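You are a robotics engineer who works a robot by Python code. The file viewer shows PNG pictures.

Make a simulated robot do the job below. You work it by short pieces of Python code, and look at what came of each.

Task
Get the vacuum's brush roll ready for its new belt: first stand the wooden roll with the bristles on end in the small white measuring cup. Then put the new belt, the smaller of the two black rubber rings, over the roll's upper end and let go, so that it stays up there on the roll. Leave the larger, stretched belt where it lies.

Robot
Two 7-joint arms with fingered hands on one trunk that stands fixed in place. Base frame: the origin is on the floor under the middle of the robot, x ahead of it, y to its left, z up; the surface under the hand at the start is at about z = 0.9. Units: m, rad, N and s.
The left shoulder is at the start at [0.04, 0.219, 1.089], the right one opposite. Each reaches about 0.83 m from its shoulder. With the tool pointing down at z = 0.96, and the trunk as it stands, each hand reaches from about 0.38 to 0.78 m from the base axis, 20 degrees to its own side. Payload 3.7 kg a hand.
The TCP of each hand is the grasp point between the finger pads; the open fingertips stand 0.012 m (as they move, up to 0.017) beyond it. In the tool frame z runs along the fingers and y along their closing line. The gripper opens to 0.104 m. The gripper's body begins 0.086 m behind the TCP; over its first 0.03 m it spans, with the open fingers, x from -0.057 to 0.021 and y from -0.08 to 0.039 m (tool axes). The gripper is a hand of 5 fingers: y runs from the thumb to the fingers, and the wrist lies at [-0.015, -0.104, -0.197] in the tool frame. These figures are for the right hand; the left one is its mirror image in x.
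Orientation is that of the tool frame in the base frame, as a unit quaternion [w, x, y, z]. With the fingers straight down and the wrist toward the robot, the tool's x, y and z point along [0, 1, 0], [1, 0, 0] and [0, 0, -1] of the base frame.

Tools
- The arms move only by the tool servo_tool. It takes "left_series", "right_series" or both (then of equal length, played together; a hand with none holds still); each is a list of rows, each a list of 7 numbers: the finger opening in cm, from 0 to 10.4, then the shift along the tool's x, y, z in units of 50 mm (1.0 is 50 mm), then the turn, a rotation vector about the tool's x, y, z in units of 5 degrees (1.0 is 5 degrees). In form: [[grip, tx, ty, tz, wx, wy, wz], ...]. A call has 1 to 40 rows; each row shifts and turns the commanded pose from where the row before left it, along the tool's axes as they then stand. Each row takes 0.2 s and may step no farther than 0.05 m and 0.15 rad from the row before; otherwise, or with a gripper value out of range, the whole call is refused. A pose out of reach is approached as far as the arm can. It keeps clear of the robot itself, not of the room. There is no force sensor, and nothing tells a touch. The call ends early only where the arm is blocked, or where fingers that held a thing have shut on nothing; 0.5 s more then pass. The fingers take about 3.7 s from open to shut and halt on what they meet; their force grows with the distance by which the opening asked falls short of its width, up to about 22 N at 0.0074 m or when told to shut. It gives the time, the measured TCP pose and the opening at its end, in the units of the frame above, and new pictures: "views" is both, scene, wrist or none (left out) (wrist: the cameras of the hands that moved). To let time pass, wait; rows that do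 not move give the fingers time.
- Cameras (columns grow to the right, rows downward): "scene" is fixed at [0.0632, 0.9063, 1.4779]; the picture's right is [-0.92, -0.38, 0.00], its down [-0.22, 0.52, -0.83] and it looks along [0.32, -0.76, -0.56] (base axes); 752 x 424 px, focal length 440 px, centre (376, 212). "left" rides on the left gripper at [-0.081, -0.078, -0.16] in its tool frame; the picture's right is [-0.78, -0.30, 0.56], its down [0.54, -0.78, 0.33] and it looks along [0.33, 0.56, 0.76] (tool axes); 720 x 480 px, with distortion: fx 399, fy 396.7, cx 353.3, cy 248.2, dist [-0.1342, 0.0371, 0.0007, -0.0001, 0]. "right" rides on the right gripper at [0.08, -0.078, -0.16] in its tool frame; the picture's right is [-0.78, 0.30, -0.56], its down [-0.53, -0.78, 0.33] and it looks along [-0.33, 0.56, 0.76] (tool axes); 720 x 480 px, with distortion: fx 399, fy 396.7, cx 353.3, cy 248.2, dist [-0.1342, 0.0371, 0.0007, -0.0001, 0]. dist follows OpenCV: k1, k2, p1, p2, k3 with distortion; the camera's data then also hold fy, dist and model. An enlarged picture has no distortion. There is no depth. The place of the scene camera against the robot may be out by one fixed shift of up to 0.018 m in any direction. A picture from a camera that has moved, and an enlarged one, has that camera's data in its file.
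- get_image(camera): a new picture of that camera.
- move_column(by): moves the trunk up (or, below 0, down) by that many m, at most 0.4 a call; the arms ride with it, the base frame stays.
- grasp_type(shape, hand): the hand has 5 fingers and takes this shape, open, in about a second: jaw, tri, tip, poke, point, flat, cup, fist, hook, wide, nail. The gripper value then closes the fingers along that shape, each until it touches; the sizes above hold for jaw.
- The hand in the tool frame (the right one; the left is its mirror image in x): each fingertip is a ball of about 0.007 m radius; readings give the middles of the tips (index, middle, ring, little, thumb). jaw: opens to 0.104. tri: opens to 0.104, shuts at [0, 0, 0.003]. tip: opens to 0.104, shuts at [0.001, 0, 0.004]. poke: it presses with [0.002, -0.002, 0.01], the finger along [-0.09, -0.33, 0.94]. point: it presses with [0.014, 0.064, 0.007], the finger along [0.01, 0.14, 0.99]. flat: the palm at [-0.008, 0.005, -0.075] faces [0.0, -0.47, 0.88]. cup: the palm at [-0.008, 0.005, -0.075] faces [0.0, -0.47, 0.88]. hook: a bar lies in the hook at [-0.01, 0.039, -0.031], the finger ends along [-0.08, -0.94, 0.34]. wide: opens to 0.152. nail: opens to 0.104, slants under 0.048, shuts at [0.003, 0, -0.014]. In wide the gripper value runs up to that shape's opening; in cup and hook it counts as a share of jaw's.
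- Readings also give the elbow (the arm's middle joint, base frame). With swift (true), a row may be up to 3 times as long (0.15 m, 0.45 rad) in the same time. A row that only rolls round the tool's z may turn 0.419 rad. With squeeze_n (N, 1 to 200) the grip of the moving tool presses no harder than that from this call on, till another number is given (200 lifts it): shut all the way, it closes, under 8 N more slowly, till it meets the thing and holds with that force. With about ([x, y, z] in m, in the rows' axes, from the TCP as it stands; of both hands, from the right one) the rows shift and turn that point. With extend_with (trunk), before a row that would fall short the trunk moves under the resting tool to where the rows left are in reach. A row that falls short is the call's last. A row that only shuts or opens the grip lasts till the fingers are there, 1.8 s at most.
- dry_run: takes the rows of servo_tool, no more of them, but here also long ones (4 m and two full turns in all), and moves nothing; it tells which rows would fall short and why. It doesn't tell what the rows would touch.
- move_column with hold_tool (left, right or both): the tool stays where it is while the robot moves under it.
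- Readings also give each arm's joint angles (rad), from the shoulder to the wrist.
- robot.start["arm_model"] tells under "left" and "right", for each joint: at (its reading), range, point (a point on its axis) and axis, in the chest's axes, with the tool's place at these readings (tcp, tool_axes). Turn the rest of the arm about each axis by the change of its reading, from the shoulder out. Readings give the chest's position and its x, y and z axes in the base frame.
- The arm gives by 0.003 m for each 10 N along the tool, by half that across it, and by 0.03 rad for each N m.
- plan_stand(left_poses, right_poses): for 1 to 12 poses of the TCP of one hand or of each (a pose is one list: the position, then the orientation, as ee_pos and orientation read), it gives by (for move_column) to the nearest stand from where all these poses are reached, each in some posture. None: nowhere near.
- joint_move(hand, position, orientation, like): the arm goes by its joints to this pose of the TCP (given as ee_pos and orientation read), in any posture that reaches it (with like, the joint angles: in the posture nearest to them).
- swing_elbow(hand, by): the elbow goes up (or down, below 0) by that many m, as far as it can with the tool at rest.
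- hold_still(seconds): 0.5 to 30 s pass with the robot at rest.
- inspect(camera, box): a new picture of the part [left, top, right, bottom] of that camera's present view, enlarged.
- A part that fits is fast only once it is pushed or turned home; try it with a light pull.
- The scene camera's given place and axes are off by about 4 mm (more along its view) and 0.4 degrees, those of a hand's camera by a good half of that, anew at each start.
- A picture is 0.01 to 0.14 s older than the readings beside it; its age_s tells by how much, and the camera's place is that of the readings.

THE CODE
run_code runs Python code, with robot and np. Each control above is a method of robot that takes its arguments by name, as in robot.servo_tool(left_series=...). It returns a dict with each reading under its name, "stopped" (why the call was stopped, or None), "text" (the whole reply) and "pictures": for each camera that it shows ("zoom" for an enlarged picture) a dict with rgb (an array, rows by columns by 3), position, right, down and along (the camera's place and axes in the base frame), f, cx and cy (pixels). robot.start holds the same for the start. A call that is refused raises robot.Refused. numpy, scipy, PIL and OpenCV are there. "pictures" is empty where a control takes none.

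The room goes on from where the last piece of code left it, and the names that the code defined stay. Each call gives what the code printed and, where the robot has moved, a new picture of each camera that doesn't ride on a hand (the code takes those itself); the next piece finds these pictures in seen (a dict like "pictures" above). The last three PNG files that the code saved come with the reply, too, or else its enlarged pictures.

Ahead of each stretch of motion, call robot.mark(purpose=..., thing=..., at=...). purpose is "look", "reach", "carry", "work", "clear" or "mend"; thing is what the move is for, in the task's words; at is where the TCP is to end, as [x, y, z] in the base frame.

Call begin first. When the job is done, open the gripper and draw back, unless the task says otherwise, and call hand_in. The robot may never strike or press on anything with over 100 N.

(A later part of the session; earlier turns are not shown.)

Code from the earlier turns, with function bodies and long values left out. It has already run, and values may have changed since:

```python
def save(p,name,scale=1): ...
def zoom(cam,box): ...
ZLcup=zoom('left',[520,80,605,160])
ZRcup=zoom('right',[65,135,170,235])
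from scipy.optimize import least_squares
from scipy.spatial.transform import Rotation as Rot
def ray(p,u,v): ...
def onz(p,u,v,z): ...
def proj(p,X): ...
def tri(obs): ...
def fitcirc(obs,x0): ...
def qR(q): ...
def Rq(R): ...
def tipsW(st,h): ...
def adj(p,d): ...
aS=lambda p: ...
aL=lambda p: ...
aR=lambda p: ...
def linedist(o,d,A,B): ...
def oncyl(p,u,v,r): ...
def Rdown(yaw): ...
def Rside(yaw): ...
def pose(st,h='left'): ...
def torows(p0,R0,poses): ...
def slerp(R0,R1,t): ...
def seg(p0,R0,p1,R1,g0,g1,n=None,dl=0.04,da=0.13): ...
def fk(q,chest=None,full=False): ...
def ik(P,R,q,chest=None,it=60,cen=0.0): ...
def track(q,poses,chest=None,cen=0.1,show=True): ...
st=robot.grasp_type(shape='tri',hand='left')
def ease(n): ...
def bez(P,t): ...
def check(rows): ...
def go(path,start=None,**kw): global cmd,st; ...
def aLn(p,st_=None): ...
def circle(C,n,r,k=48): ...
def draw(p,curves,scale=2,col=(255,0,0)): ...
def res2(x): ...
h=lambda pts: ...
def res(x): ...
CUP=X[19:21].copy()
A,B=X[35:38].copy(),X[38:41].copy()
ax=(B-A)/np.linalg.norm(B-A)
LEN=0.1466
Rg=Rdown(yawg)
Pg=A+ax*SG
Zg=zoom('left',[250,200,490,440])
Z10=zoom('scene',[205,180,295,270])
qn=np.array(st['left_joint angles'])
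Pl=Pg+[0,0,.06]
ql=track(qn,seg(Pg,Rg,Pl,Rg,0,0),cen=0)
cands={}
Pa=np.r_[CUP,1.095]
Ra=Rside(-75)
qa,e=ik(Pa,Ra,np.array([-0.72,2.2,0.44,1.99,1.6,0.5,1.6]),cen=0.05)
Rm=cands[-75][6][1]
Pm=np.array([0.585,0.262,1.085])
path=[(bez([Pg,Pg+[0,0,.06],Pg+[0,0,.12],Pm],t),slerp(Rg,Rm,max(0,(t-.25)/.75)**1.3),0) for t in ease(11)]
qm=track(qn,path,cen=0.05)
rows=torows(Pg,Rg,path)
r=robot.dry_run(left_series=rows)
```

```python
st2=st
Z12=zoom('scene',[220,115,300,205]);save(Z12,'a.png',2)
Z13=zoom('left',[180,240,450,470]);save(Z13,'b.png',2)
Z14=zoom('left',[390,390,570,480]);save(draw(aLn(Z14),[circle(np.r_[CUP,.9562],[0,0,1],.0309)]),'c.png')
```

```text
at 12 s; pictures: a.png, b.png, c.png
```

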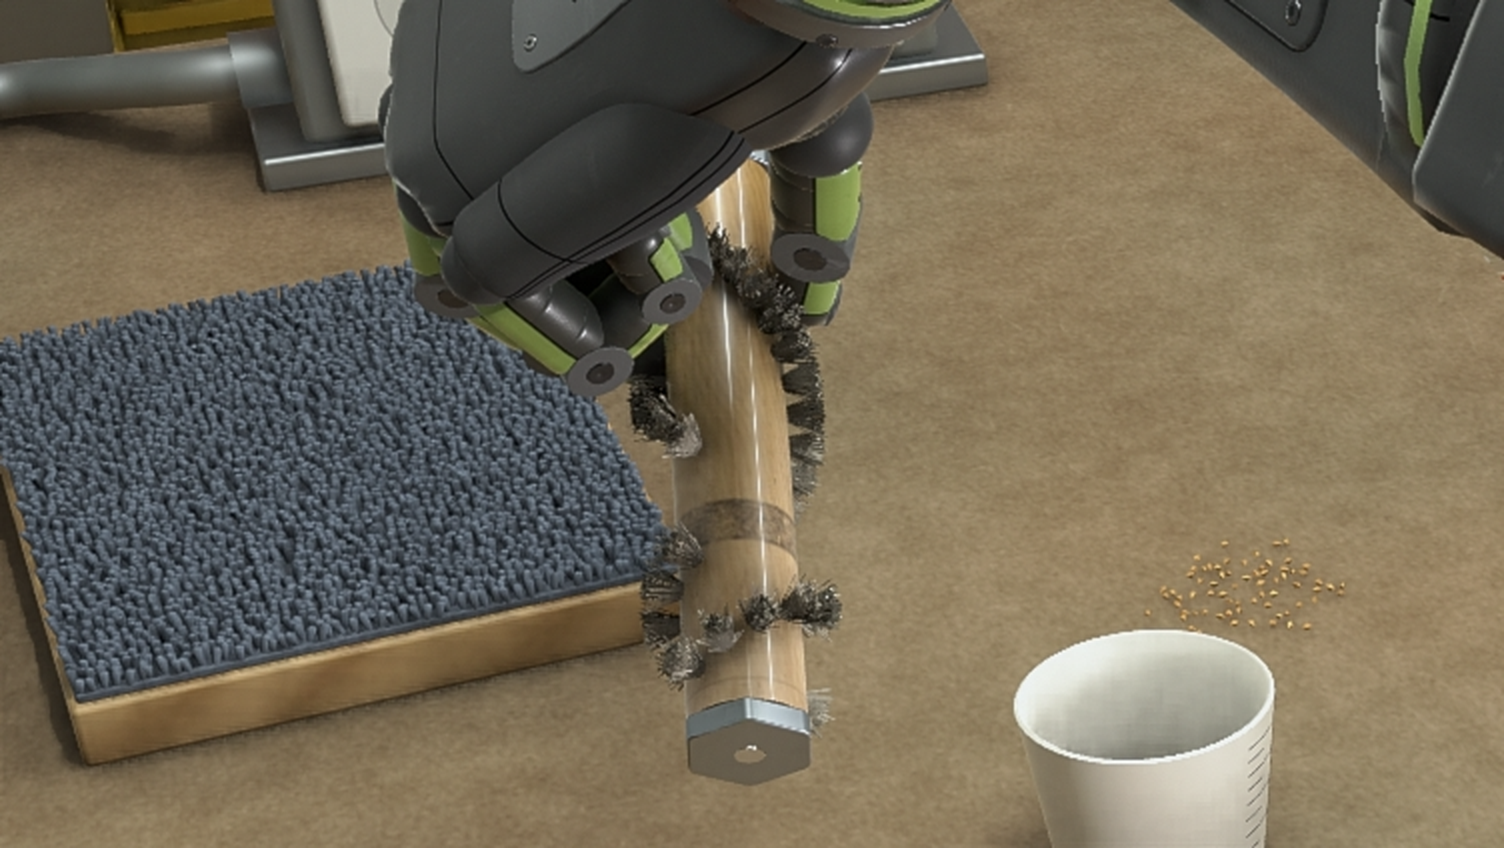

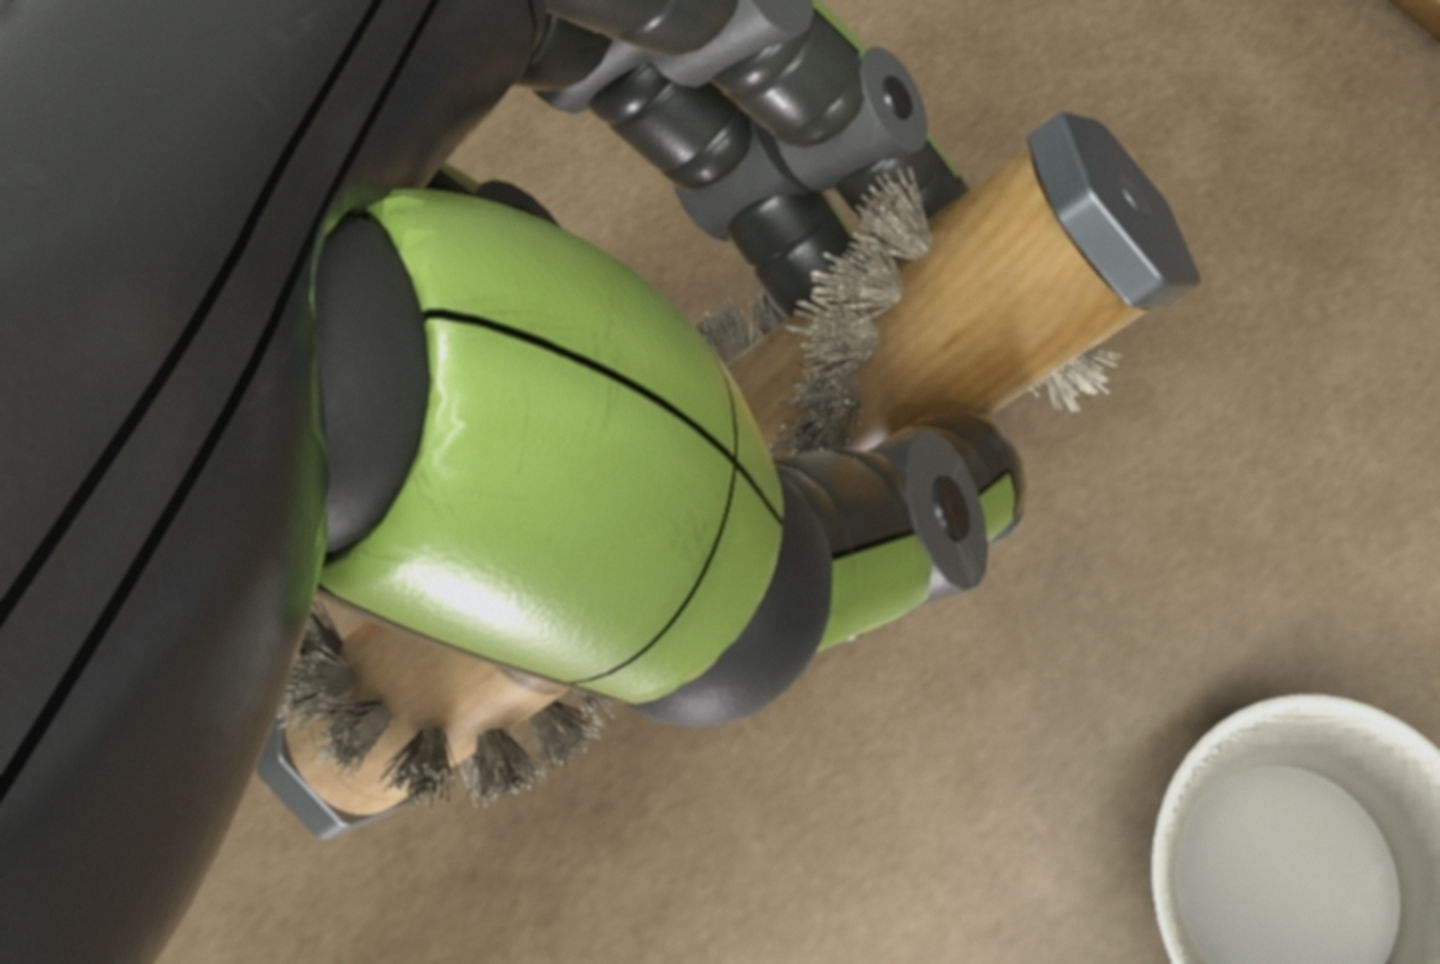

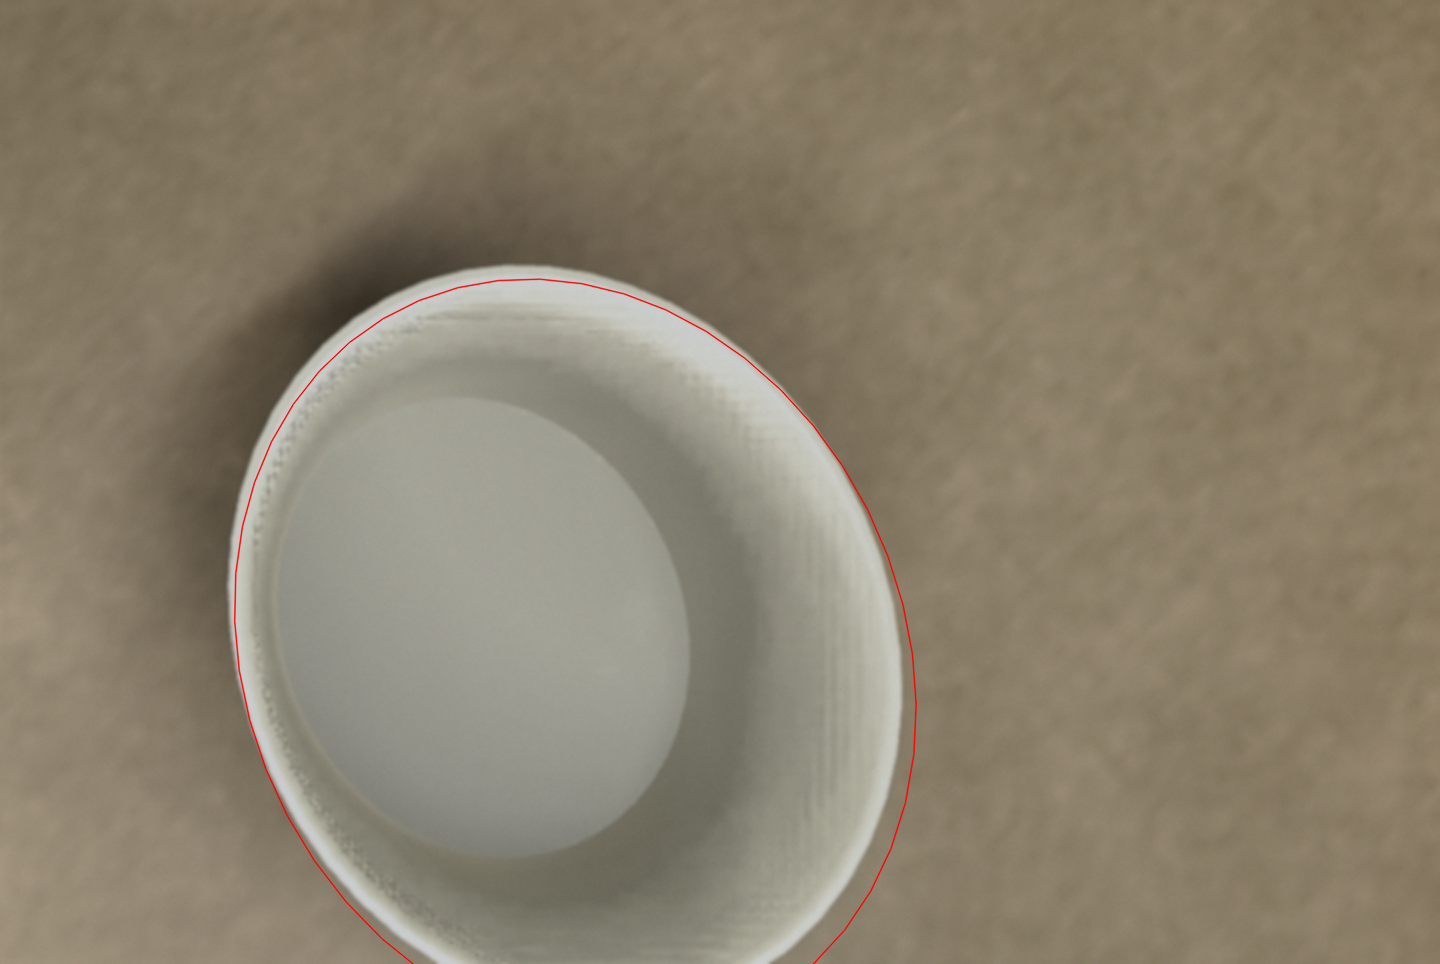

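```python
def fitroll(sil,ends,A0,B0,extra=None):
    def f(x):
        A_,B_=x[:3],x[3:6];out=[]
        for p,pts in sil:
            for u,v in pts: out.append(linedist(*ray(p,u,v),A_,B_)-0.0119)
        for p,e,u,v in ends:
            o,d=ray(p,u,v);out+=list(2*np.cross((A_ if e=='A' else B_)-o,d))
        out.append(3*(np.linalg.norm(B_-A_)-LEN))
        if extra: out+=list(extra(A_,B_))
        return out
    s=least_squares(f,np.r_[A0,B0],x_scale=.01)
    print('maxres',np.abs(s.fun).max().round(4),'sd',0.0007*np.sqrt(np.diag(np.linalg.pinv(s.jac.T@s.jac))))
    return s.x[:3],s.x[3:]
p,R=pose(st)
qL=aLn(Z13);qS=aS(Z12)
Ah,Bh=fitroll([(qL,h([(1025,152),(985,180),(745,350),(1138,317),(1020,394),(530,712)])),(qS,h([(672,485),(686,695),(797,555),(805,670),(769,200)]))],
  [(qL,'B',1133/2,195/2),(qS,'A',748/2,754/2)],p+R[:,0]*.111,p-R[:,0]*.036)
At,Bt=R.T@(Ah-p),R.T@(Bh-p);print(At,Bt,np.degrees((At-Bt)/LEN))
fl=[(aLn(Z14),h([(460,397),(600,455),(680,585),(688,680),(640,800),(510,858),(340,440)])),(aR(ZRcup),[(335,230),(280,243),(400,246),(450,287),(250,267)]),(aL(ZLcup),[(405,255),(350,267),(310,291),(440,261)])]
for z in (0.901,0.903,0.905,0.907):
    print(z,[np.round([np.linalg.norm(onz(q_,u,v,z)[:2]-CUP) for u,v in pts],4) for q_,pts in fl])
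print(fitcirc([(aLn(Z14),h([(525,264),(228,590),(902,700),(330,333),(750,355),(300,835),(820,920)]))],[*CUP,.956,.031]))
P=np.array([onz(aLn(Z14),u,v,.9562)[:2] for u,v in h([(525,264),(228,590),(902,700),(330,333),(750,355),(300,835),(820,920)])])
print(least_squares(lambda x:np.linalg.norm(P-x[:2],axis=1)-x[2],[*P.mean(0),.03]).x)
```

```text
maxres 0.0007 sd [0.0009 0.0009 0.0009 0.001  0.0003 0.0025]
[ 0.1108 -0.0089  0.0023] [-0.0355  0.0009  0.003 ] [57.1738 -3.8058 -0.2704]
0.901 [array([0.0239, 0.0234, 0.0224, 0.0216, 0.021 , 0.0206, 0.0239]), array([0.0225, 0.0217, 0.0226, 0.0232, 0.0211]), array([0.0238, 0.0237, 0.0236, 0.0234])]
0.903 [array([0.0238, 0.0231, 0.022 , 0.0212, 0.0207, 0.0205, 0.024 ]), array([0.0214, 0.0209, 0.0216, 0.0225, 0.0206]), array([0.0224, 0.0222, 0.0224, 0.0223])]
0.905 [array([0.0237, 0.0228, 0.0216, 0.0208, 0.0204, 0.0204, 0.024 ]), array([0.0204, 0.0201, 0.0206, 0.0219, 0.0202]), array([0.0211, 0.0207, 0.0211, 0.0212])]
0.907 [array([0.0236, 0.0225, 0.0212, 0.0204, 0.0201, 0.0202, 0.024 ]), array([0.0194, 0.0193, 0.0196, 0.0213, 0.0198]), array([0.0197, 0.0193, 0.0199, 0.0202])]
(array([0.5263, 0.2368, 1.271 , 0.    ]), np.float64(3.0672190393601493e-09))
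[0.5357 0.1862 0.0308]
at 12 s; pictures: none, as the robot has not moved
```

```python
CUP=np.array([0.5352,0.1858])
def align(a,b):
    a=a/np.linalg.norm(a);b=np.array(b,float);b/=np.linalg.norm(b);v=np.cross(a,b)
    return Rot.from_rotvec(v/np.linalg.norm(v)*np.arctan2(np.linalg.norm(v),a@b)).as_matrix()
Bt=np.array([-0.0357,0.0005,0.002])
Ra=Rside(-75)@align(At-Bt,[1,0,0]);Pa=np.r_[CUP,0.988]-Ra@At
qn=np.array(st['left_joint angles'])
qa,e=ik(Pa,Ra,np.array([-0.75,2.05,0.5,1.99,1.7,0.45,1.6]),cen=0.02);print(Pa,qa,e,fk(qa,full=True)[2][[3,5]])
for t in np.linspace(0,1,9):
    p,R=fk(qn+(qa-qn)*t);e_=p+R@At;print(p,e_,np.linalg.norm(e_[:2]-CUP).round(3))
track(qa,seg(Pa,Ra,Pa-[0,0,.085],Ra,0,0),cen=0.0)
```

```text
[0.5364 0.1883 1.0991] [-0.7167  2.0569  0.4474  1.9805  1.7281  0.4712  1.581 ] 6.721751762569638e-07 [[0.1583 0.4947 1.1967]
 [0.3856 0.3521 1.0778]]
[0.584  0.2595 1.0886] [0.5282 0.3391 1.0348] 0.153
[0.5919 0.2463 1.0811] [0.5431 0.3221 1.0161] 0.137
[0.5953 0.233  1.0759] [0.5539 0.3031 1.0003] 0.119
[0.5945 0.2201 1.0732] [0.5605 0.2826 0.9879] 0.1
[0.5896 0.2084 1.0732] [0.5629 0.2614 0.9792] 0.08
[0.5809 0.1986 1.0759] [0.5613 0.2401 0.9747] 0.06
[0.5689 0.1916 1.0813] [0.5559 0.2198 0.9746] 0.04
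[0.5539 0.1879 1.0892] [0.547  0.2013 0.9791] 0.02
[0.5364 0.1883 1.0991] [0.5352 0.1858 0.988 ] 0.0
[-0.99  2.11  0.45  1.93  1.72  0.69  1.48] 0.0 elbow [0.1939 0.4863 1.1699] wrist [0.3856 0.3521 0.9928]
at 12 s; pictures: none, as the robot has not moved
```

```python
Pa=np.r_[CUP,0.996]-Ra@At
qa,e=ik(Pa,Ra,qa)
robot.mark(purpose='carry',thing='wooden brush roll',at=[float(Pa[0]),float(Pa[1]),1.014])
st=robot.joint_move(hand='left',position=[float(v) for v in Pa],orientation=Rq(Ra),like=[float(v) for v in qa]);print(st['text']);cmd=(Pa,Ra)
Z15=zoom('scene',[240,100,340,220]);Z16=zoom('right',[40,30,220,235]);Z17=zoom('left',[130,240,450,480])
p,R=pose(st);Ah,Bh=p+R@At,p+R@Bt;print(Ah,Bh)
cv=[circle(Ah,Ah-Bh,.0125),circle(Bh,Ah-Bh,.0125),np.array([Ah,Bh]),circle(np.r_[CUP,.9562],[0,0,1],.0309)]
save(draw(aS(Z15),cv),'a.png');save(draw(aR(Z16),cv),'b.png');save(draw(aLn(Z17),cv),'c.png')
```

```text
t: 14.8
left_ee_pos: [0.5362, 0.1878, 1.1067]
left_orientation: [0.575, 0.449, 0.547, -0.411]
left_gripper_width: 0.0163
left_shape: tri
left_fingertips: [[-0.0096, 0.0141, 0.0047], [0.0077, 0.0147, 0.0054], [0.0249, -0.0042, -0.0659], [0.037, -0.0063, -0.07], [-0.0031, -0.0199, 0.0027]]
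left_joint angles: [-0.693, 2.059, 0.459, 1.981, 1.738, 0.443, 1.587]
left_elbow: [0.1557, 0.4952, 1.1984]
right_ee_pos: [0.4272, 0.0155, 1.1675]
right_orientation: [0.0, 0.707, 0.707, -0.001]
right_gripper_width: 0.1038
right_shape: jaw
right_fingertips: [[0.0062, 0.0575, 0.003], [-0.0106, 0.0586, 0.004], [-0.0282, 0.0596, -0.0007], [-0.0429, 0.0569, -0.0192], [0.0004, -0.0592, 0.003]]
right_joint angles: [2.304, 0.265, -1.51, 1.62, -1.484, 1.651, -1.78]
right_elbow: [0.2704, -0.2856, 1.2981]
trunk travel left (down, up): [-0.327, 0.145]
chest position: [0.0014, 0.0009, 1.0872]
chest axes: [[1.0, 0.0, -0.0015], [0.0, 1.0, -0.0015], [0.0015, 0.0015, 1.0]]
[0.5353 0.1854 0.9956] [0.5349 0.1853 1.1424]
at 15 s; pictures: scene, a.png, b.png, c.png
```

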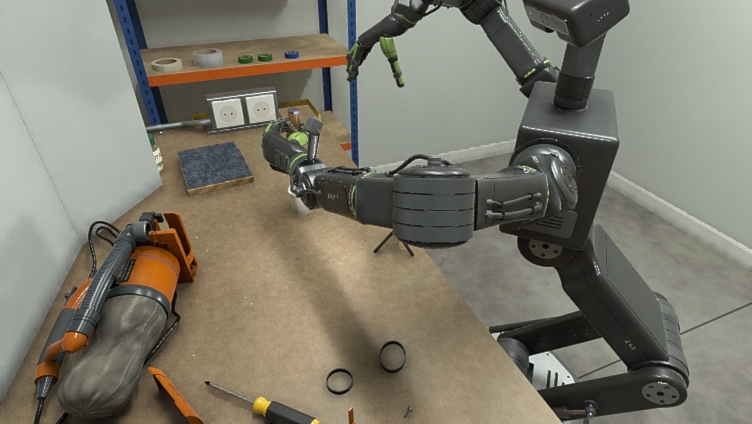

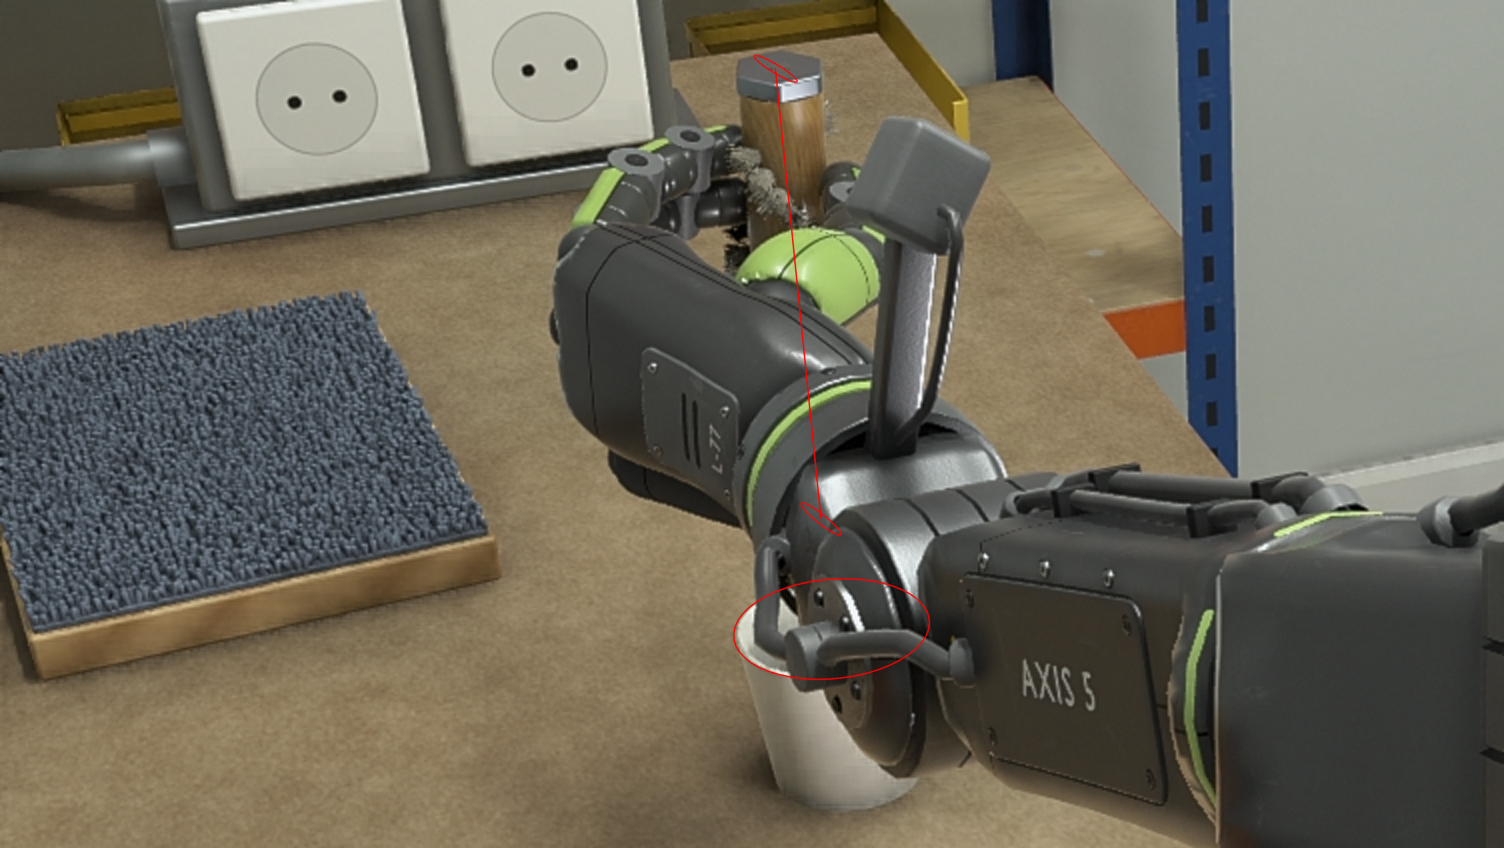

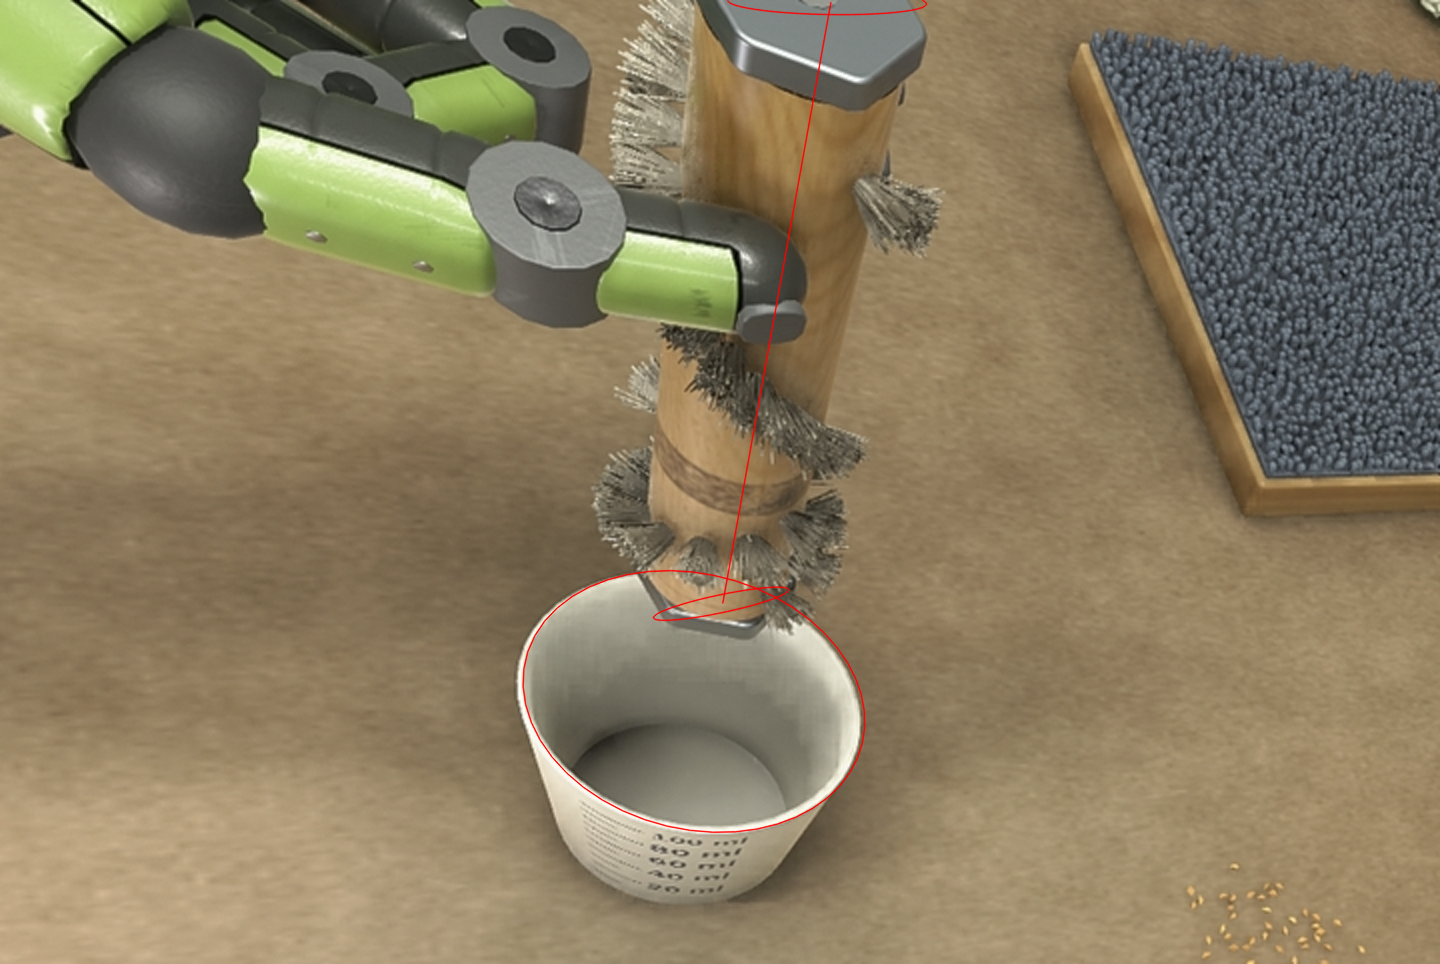

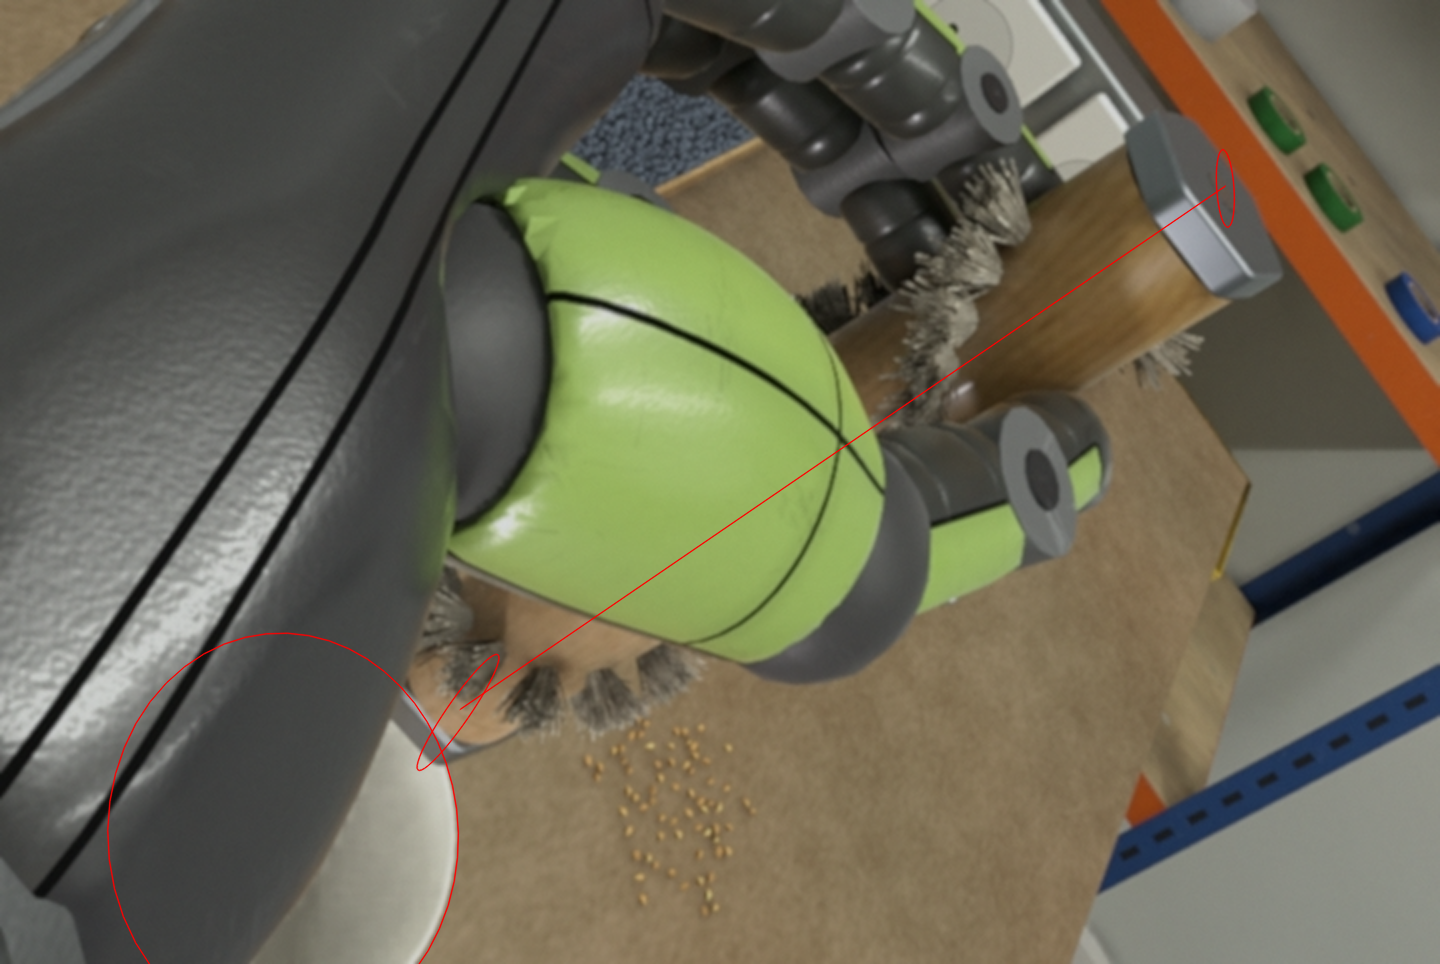

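```python
def circle(C,n,r,k=48):
    n=np.array(n,float);n=n/np.linalg.norm(n);a=np.cross(n,[0.3,0.5,0.81]);a/=np.linalg.norm(a);b=np.cross(n,a)
    t=np.linspace(0,2*np.pi,k+1);return C+r*(np.outer(np.cos(t),a)+np.outer(np.sin(t),b))
qS,qRr,qL=aS(Z15),aR(Z16),aLn(Z17)
Ah2,Bh2=fitroll([(qRr,h([(695,40),(683,180),(657,420),(651,480),(893,110),(858,280),(828,400),(808,490)])),
  (qL,h([(1122,148),(1075,176),(850,325),(1222,303),(1105,376),(635,667)])),(qS,h([(742,110),(823,105),(749,235)]))],
  [(qS,'B',780/2,69/2),(qL,'B',1220/2,191/2)],Ah,Bh)
p,R=pose(st);print(Ah2,Bh2,np.degrees((Bh2-Ah2)/LEN),R.T@(Ah2-p),R.T@(Bh2-p))
def rimfit(q_,pts,z=.9562):
    P=np.array([onz(q_,u,v,z)[:2] for u,v in pts]);return least_squares(lambda x:np.linalg.norm(P-x[:2],axis=1)-.0309,CUP).x
print(rimfit(qRr,h([(517,680),(863,722),(720,831),(560,603),(630,574),(580,782),(820,803)])))
print(rimfit(qL,h([(458,830),(440,920),(410,955)])))
Z18=zoom('right',[60,0,200,235]);cv=[circle(Ah2,Ah2-Bh2,.013),circle(Bh2,Ah2-Bh2,.013),np.array([Ah2,Bh2]),circle(np.r_[CUP,.9025],[0,0,1],.022)]
save(draw(aR(Z18),cv),'b.png')
```

```text
maxres 0.0009 sd [0.0008 0.0006 0.0004 0.0003 0.0004 0.0003]
[0.5376 0.1885 0.9959] [0.5328 0.1867 1.1424] [-1.8753 -0.6886 57.2609] [ 0.1106 -0.0059 -0.0002] [-0.0359 -0.0012  0.0001]
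[0.5351 0.186 ]
[0.5379 0.1857]
at 15 s; pictures: b.png
```

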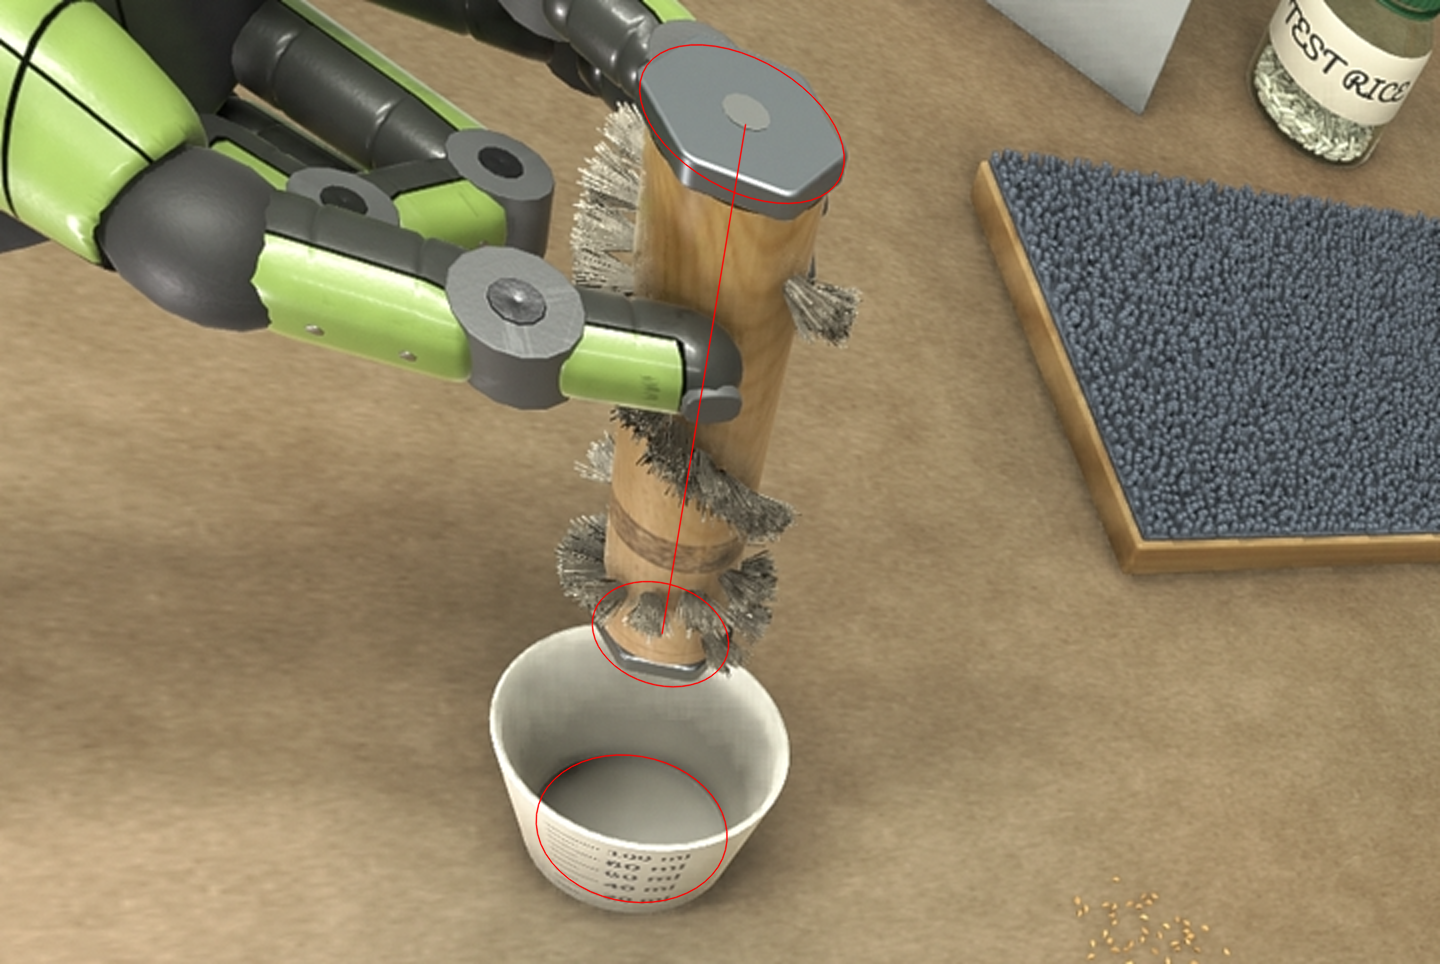

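```python
p,R=pose(st)
At=R.T@(np.array([0.5368,0.1883,0.9960])-p);Bt=R.T@(np.array([0.5336,0.187,1.1426])-p);print(At,Bt)
Rb=Rside(-75)@align(At-Bt,[1,0,0]);Pb=np.r_[CUP,0.909]-Rb@At;print(Pb)
path=[]
for t in ease(12):
    u=min(1,t*2.5);Rr=slerp(Ra,Rb,u);pp=Pa+(Pb-Pa)*np.array([u,u,t]);path.append((pp,Rr,0))
rows=torows(Pa,Ra,path+[(Pb-[0,0,.008],Rb,0)]);r=robot.dry_run(left_series=rows);print(r['text'][:200])
def look3(tag=None):
    global Z15,Z16,Z17
    Z15=zoom('scene',[255,140,345,225]);Z16=zoom('right',[60,70,200,235]);Z17=zoom('left',[130,240,450,480])
if 'every row' in r['text']:
    robot.mark(purpose='carry',thing='wooden brush roll',at=[float(Pb[0]),float(Pb[1]),float(Pb[2]-.0065)])
    go(path,start=cmd);look3()
    p,R=pose(st);Ah,Bh=p+R@At,p+R@Bt;print(Ah,Bh)
    cv=[circle(Ah,Ah-Bh,.013),circle(Bh,Ah-Bh,.013),np.array([Ah,Bh]),circle(np.r_[CUP,.9562],[0,0,1],.0309)]
    save(draw(aS(Z15),cv),'a.png');save(draw(aR(Z16),cv),'b.png');save(draw(aLn(Z17),cv),'c.png')
```

```text
[ 0.1105 -0.0067 -0.0002] [-0.036  -0.0003  0.0001]
[0.537  0.1863 1.0197]
every row is in reach
left fingertips at the last pose, as now bent (base frame): [[0.551, 0.186, 1.022], [0.553, 0.185, 1.005], [0.517, 0.249, 0.987], [0.516, 0.253, 0.975], [0.519, 0.178, 1.013]]
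n 12 max step 0.009054979776121234 0.005216795807287916
stopped None | pos [0.5372 0.1857 1.0206] err [ 0.0002 -0.0006  0.0009] rot err deg [-0.2077 -0.1896 -0.0585]
grip 0.0157 [[-0.0087, 0.0141, 0.0042], [0.0095, 0.0146, 0.0044], [0.0249, -0.0042, -0.0659], [0.037, -0.0063, -0.07], [-0.0016, -0.0187, 0.0033]] 
q [-0.962, 2.108, 0.463, 1.941, 1.742, 0.658, 1.484] elbow [0.1885, 0.4866, 1.1729] chest [0.0015, 0.001, 1.0872] t 17.6
[0.5357 0.1848 0.9099] [0.5353 0.1854 1.0565]
at 18 s; pictures: scene, a.png, b.png, c.png
```

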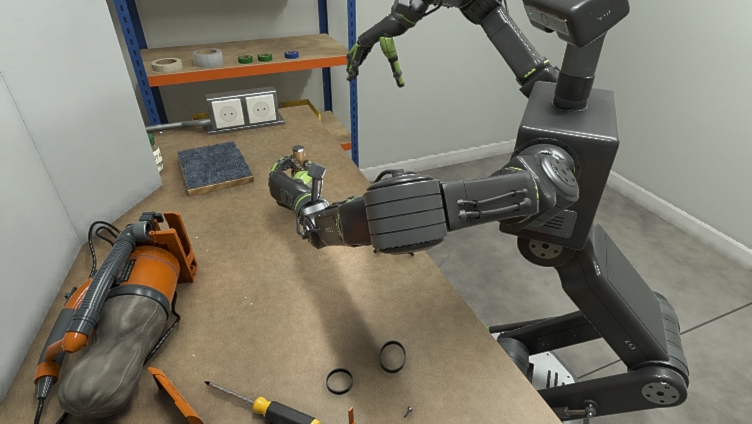

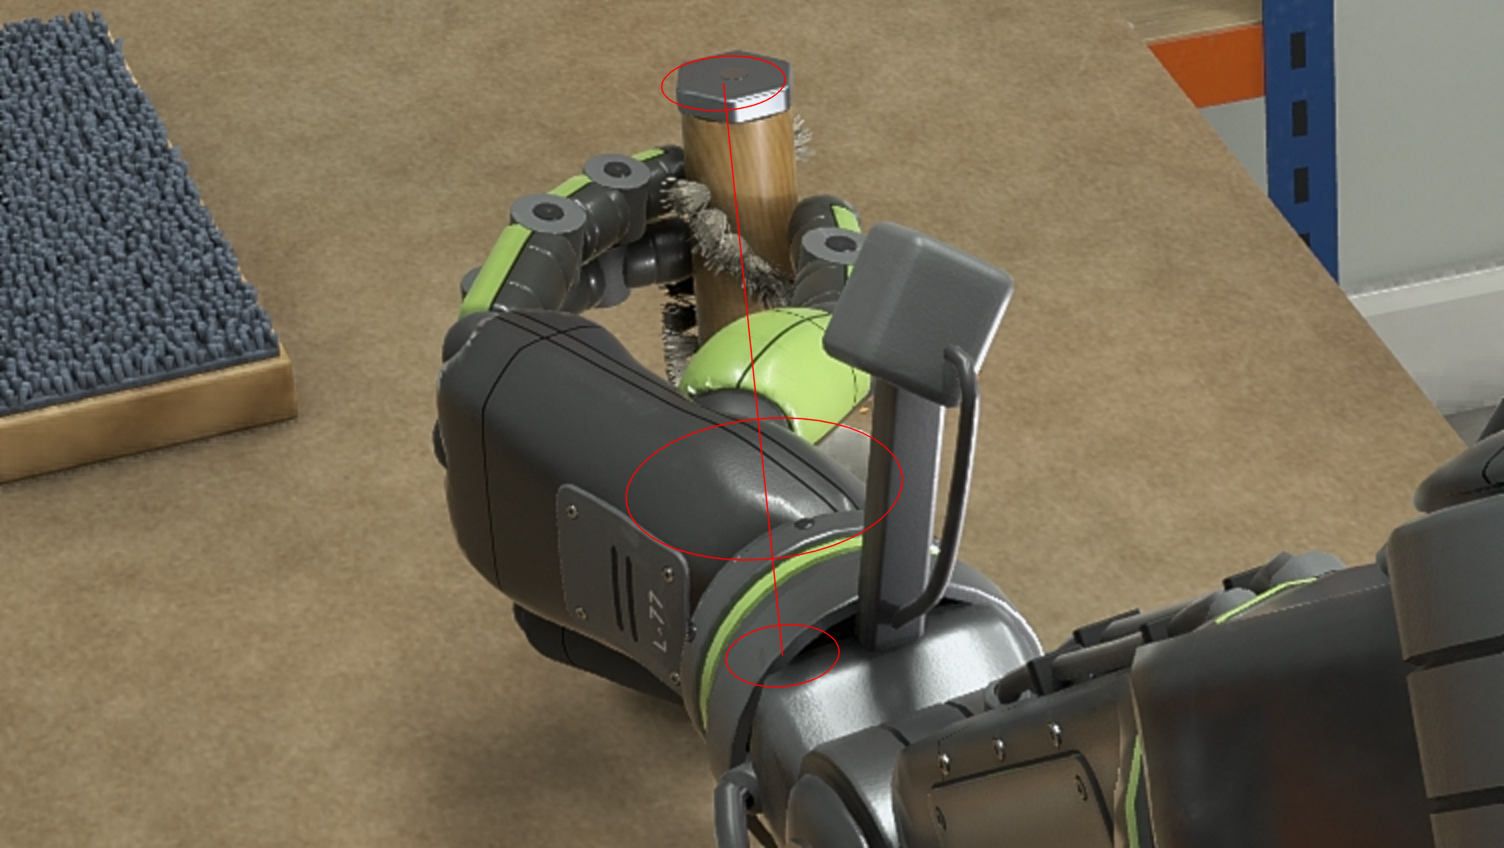

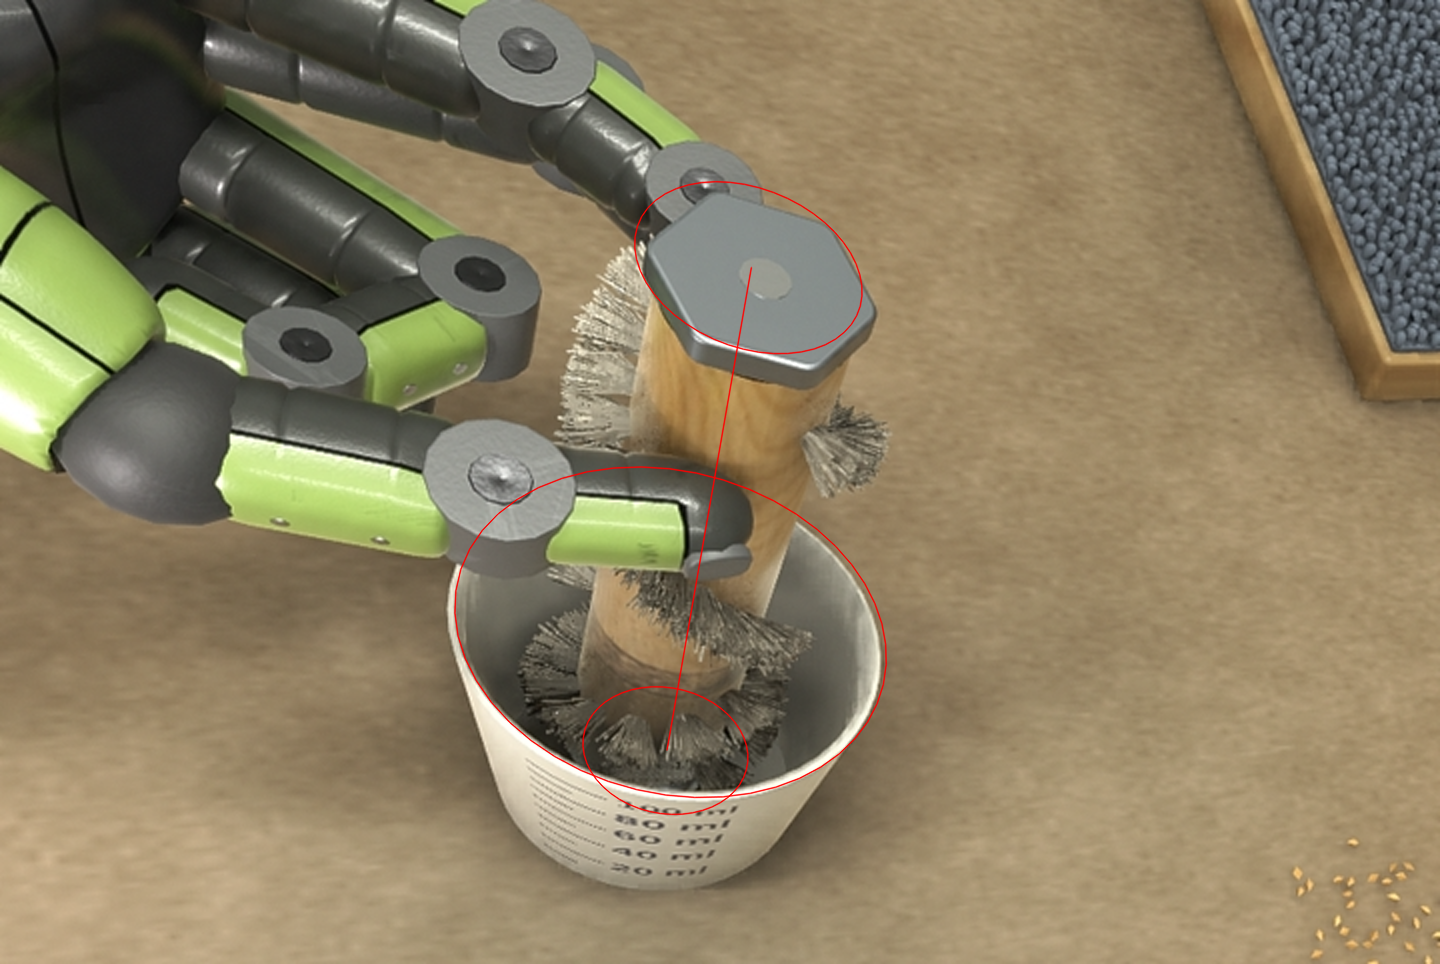

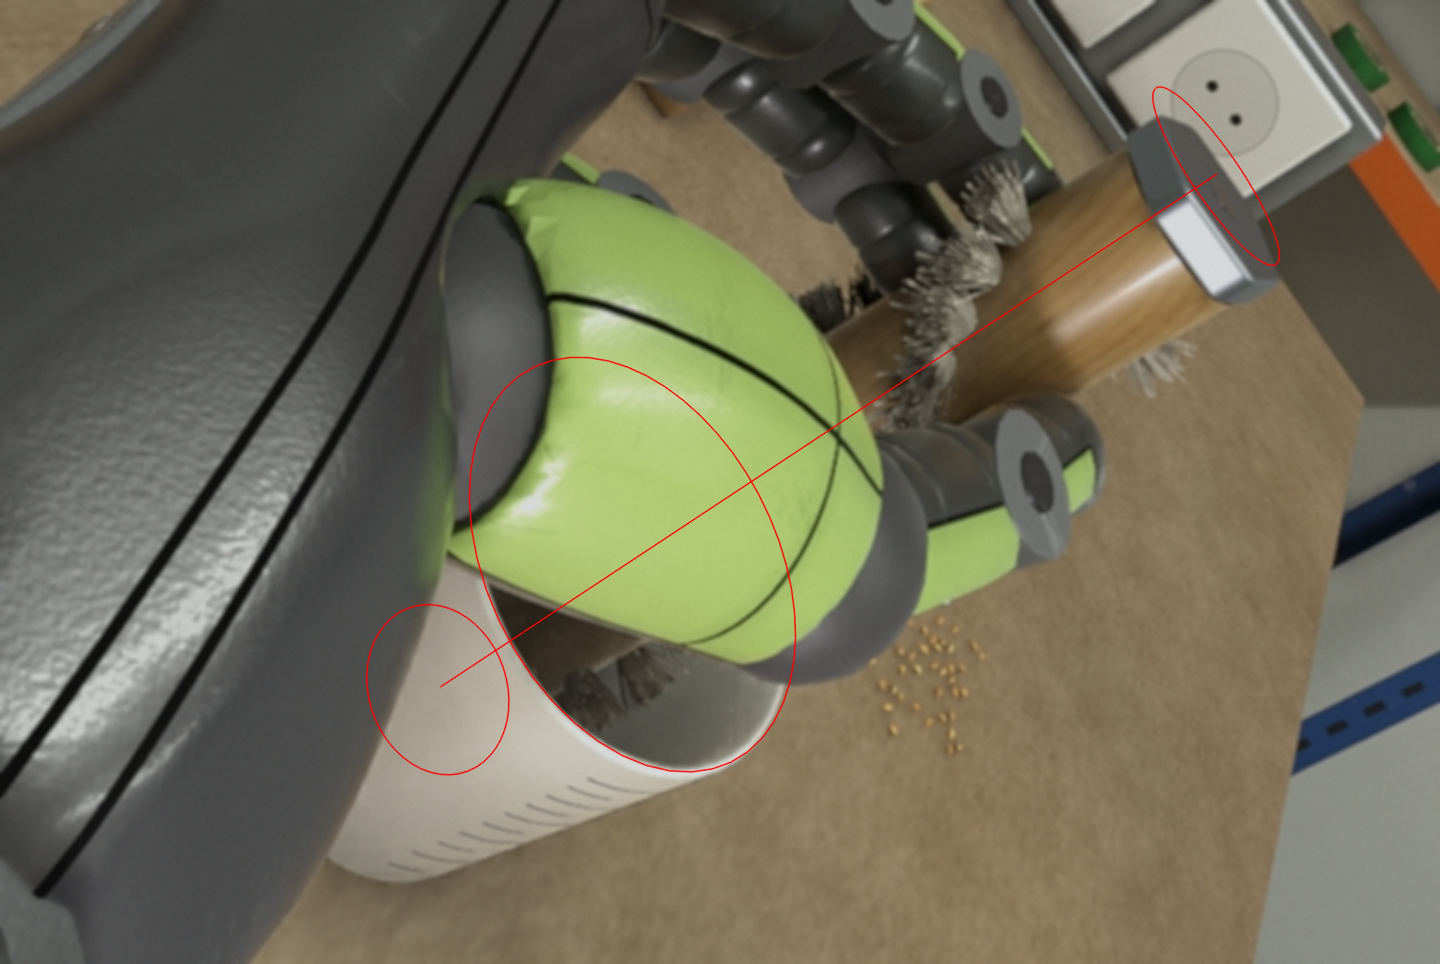

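```python
qS,qRr,qL=aS(Z15),aR(Z16),aLn(Z17)
Ah2,Bh2=fitroll([(qRr,h([(646,320),(632,410),(592,610),(581,675),(846,375),(803,505),(775,590)])),
  (qL,h([(1122,153),(1075,178),(850,323),(1222,308),(1105,379),(610,666)])),(qS,h([(683,130),(795,180),(699,325)]))],
  [(qS,'B',734/2,76/2),(qL,'B',1219/2,197/2),(qRr,'B',765/2,278/2)],Ah,Bh)
p,R=pose(st);print(Ah2,Bh2,np.degrees((Bh2-Ah2)/LEN),R.T@(Ah2-p),R.T@(Bh2-p))
print(rimfit(qRr,h([(447,605),(884,660),(705,800),(520,735),(830,760),(840,556)])))
print(rimfit(qL,h([(485,605),(560,715),(680,777),(770,730),(785,695)])))
print(tri([(qS,734/2,76/2),(qL,1219/2,197/2),(qRr,765/2,278/2)]))
```

```text
maxres 0.0019 sd [0.0008 0.0006 0.0004 0.0002 0.0002 0.0003]
[0.5348 0.1879 0.9097] [0.5343 0.1827 1.0562] [-0.2115 -2.0287 57.2595] [ 0.1107 -0.0068 -0.0034] [-0.0357 -0.002   0.0023]
[0.5346 0.186 ]
[0.5344 0.1862]
(array([0.5344, 0.1828, 1.0562]), [0.0009, 0.0013, 0.0009])
at 18 s; pictures: none, as the robot has not moved
```

```python
CUP=np.array([0.5347,0.1860])
At=np.array([0.1107,-0.0068,-0.003]);Bt=np.array([-0.0357,-0.002,0.002])
Rc=Rside(-75)@align(At-Bt,[1,0,0]);Pc=np.r_[CUP,0.9005]-Rc@At;print(Pc)
path=seg(Pb,Rb,Pc,Rc,0,0,n=4)
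robot.mark(purpose='carry',thing='wooden brush roll',at=[float(v) for v in Pc])
Z17o=Z17
go(path,start=cmd);look3()
p,R=pose(st);Ah,Bh=p+R@At,p+R@Bt;print(Ah,Bh)
cv=[circle(Ah,Ah-Bh,.013),circle(Bh,Ah-Bh,.013),np.array([Ah,Bh]),circle(np.r_[CUP,.9562],[0,0,1],.0309)]
save(draw(aS(Z15),cv),'a.png');save(draw(aR(Z16),cv),'b.png');save(draw(aLn(Z17),cv),'c.png')
```

```text
[0.5376 0.1876 1.0114]
n 4 max step 0.002100982493693031 0.008545867665606333
stopped None | pos [0.5368 0.1876 1.0151] err [-0.0008  0.      0.0037] rot err deg [-0.3144 -0.449   0.0596]
grip 0.0157 [[-0.0087, 0.0141, 0.0042], [0.0095, 0.0146, 0.0044], [0.0249, -0.0042, -0.0659], [0.037, -0.0063, -0.07], [-0.0016, -0.0187, 0.0033]] 
q [-0.99, 2.135, 0.438, 1.925, 1.74, 0.735, 1.511] elbow [0.1962, 0.4813, 1.1695] chest [0.0016, 0.0015, 1.0898] t 18.8
[0.5348 0.1854 0.9042] [0.5337 0.1862 1.0507]
at 19 s; pictures: scene, a.png, b.png, c.png
```

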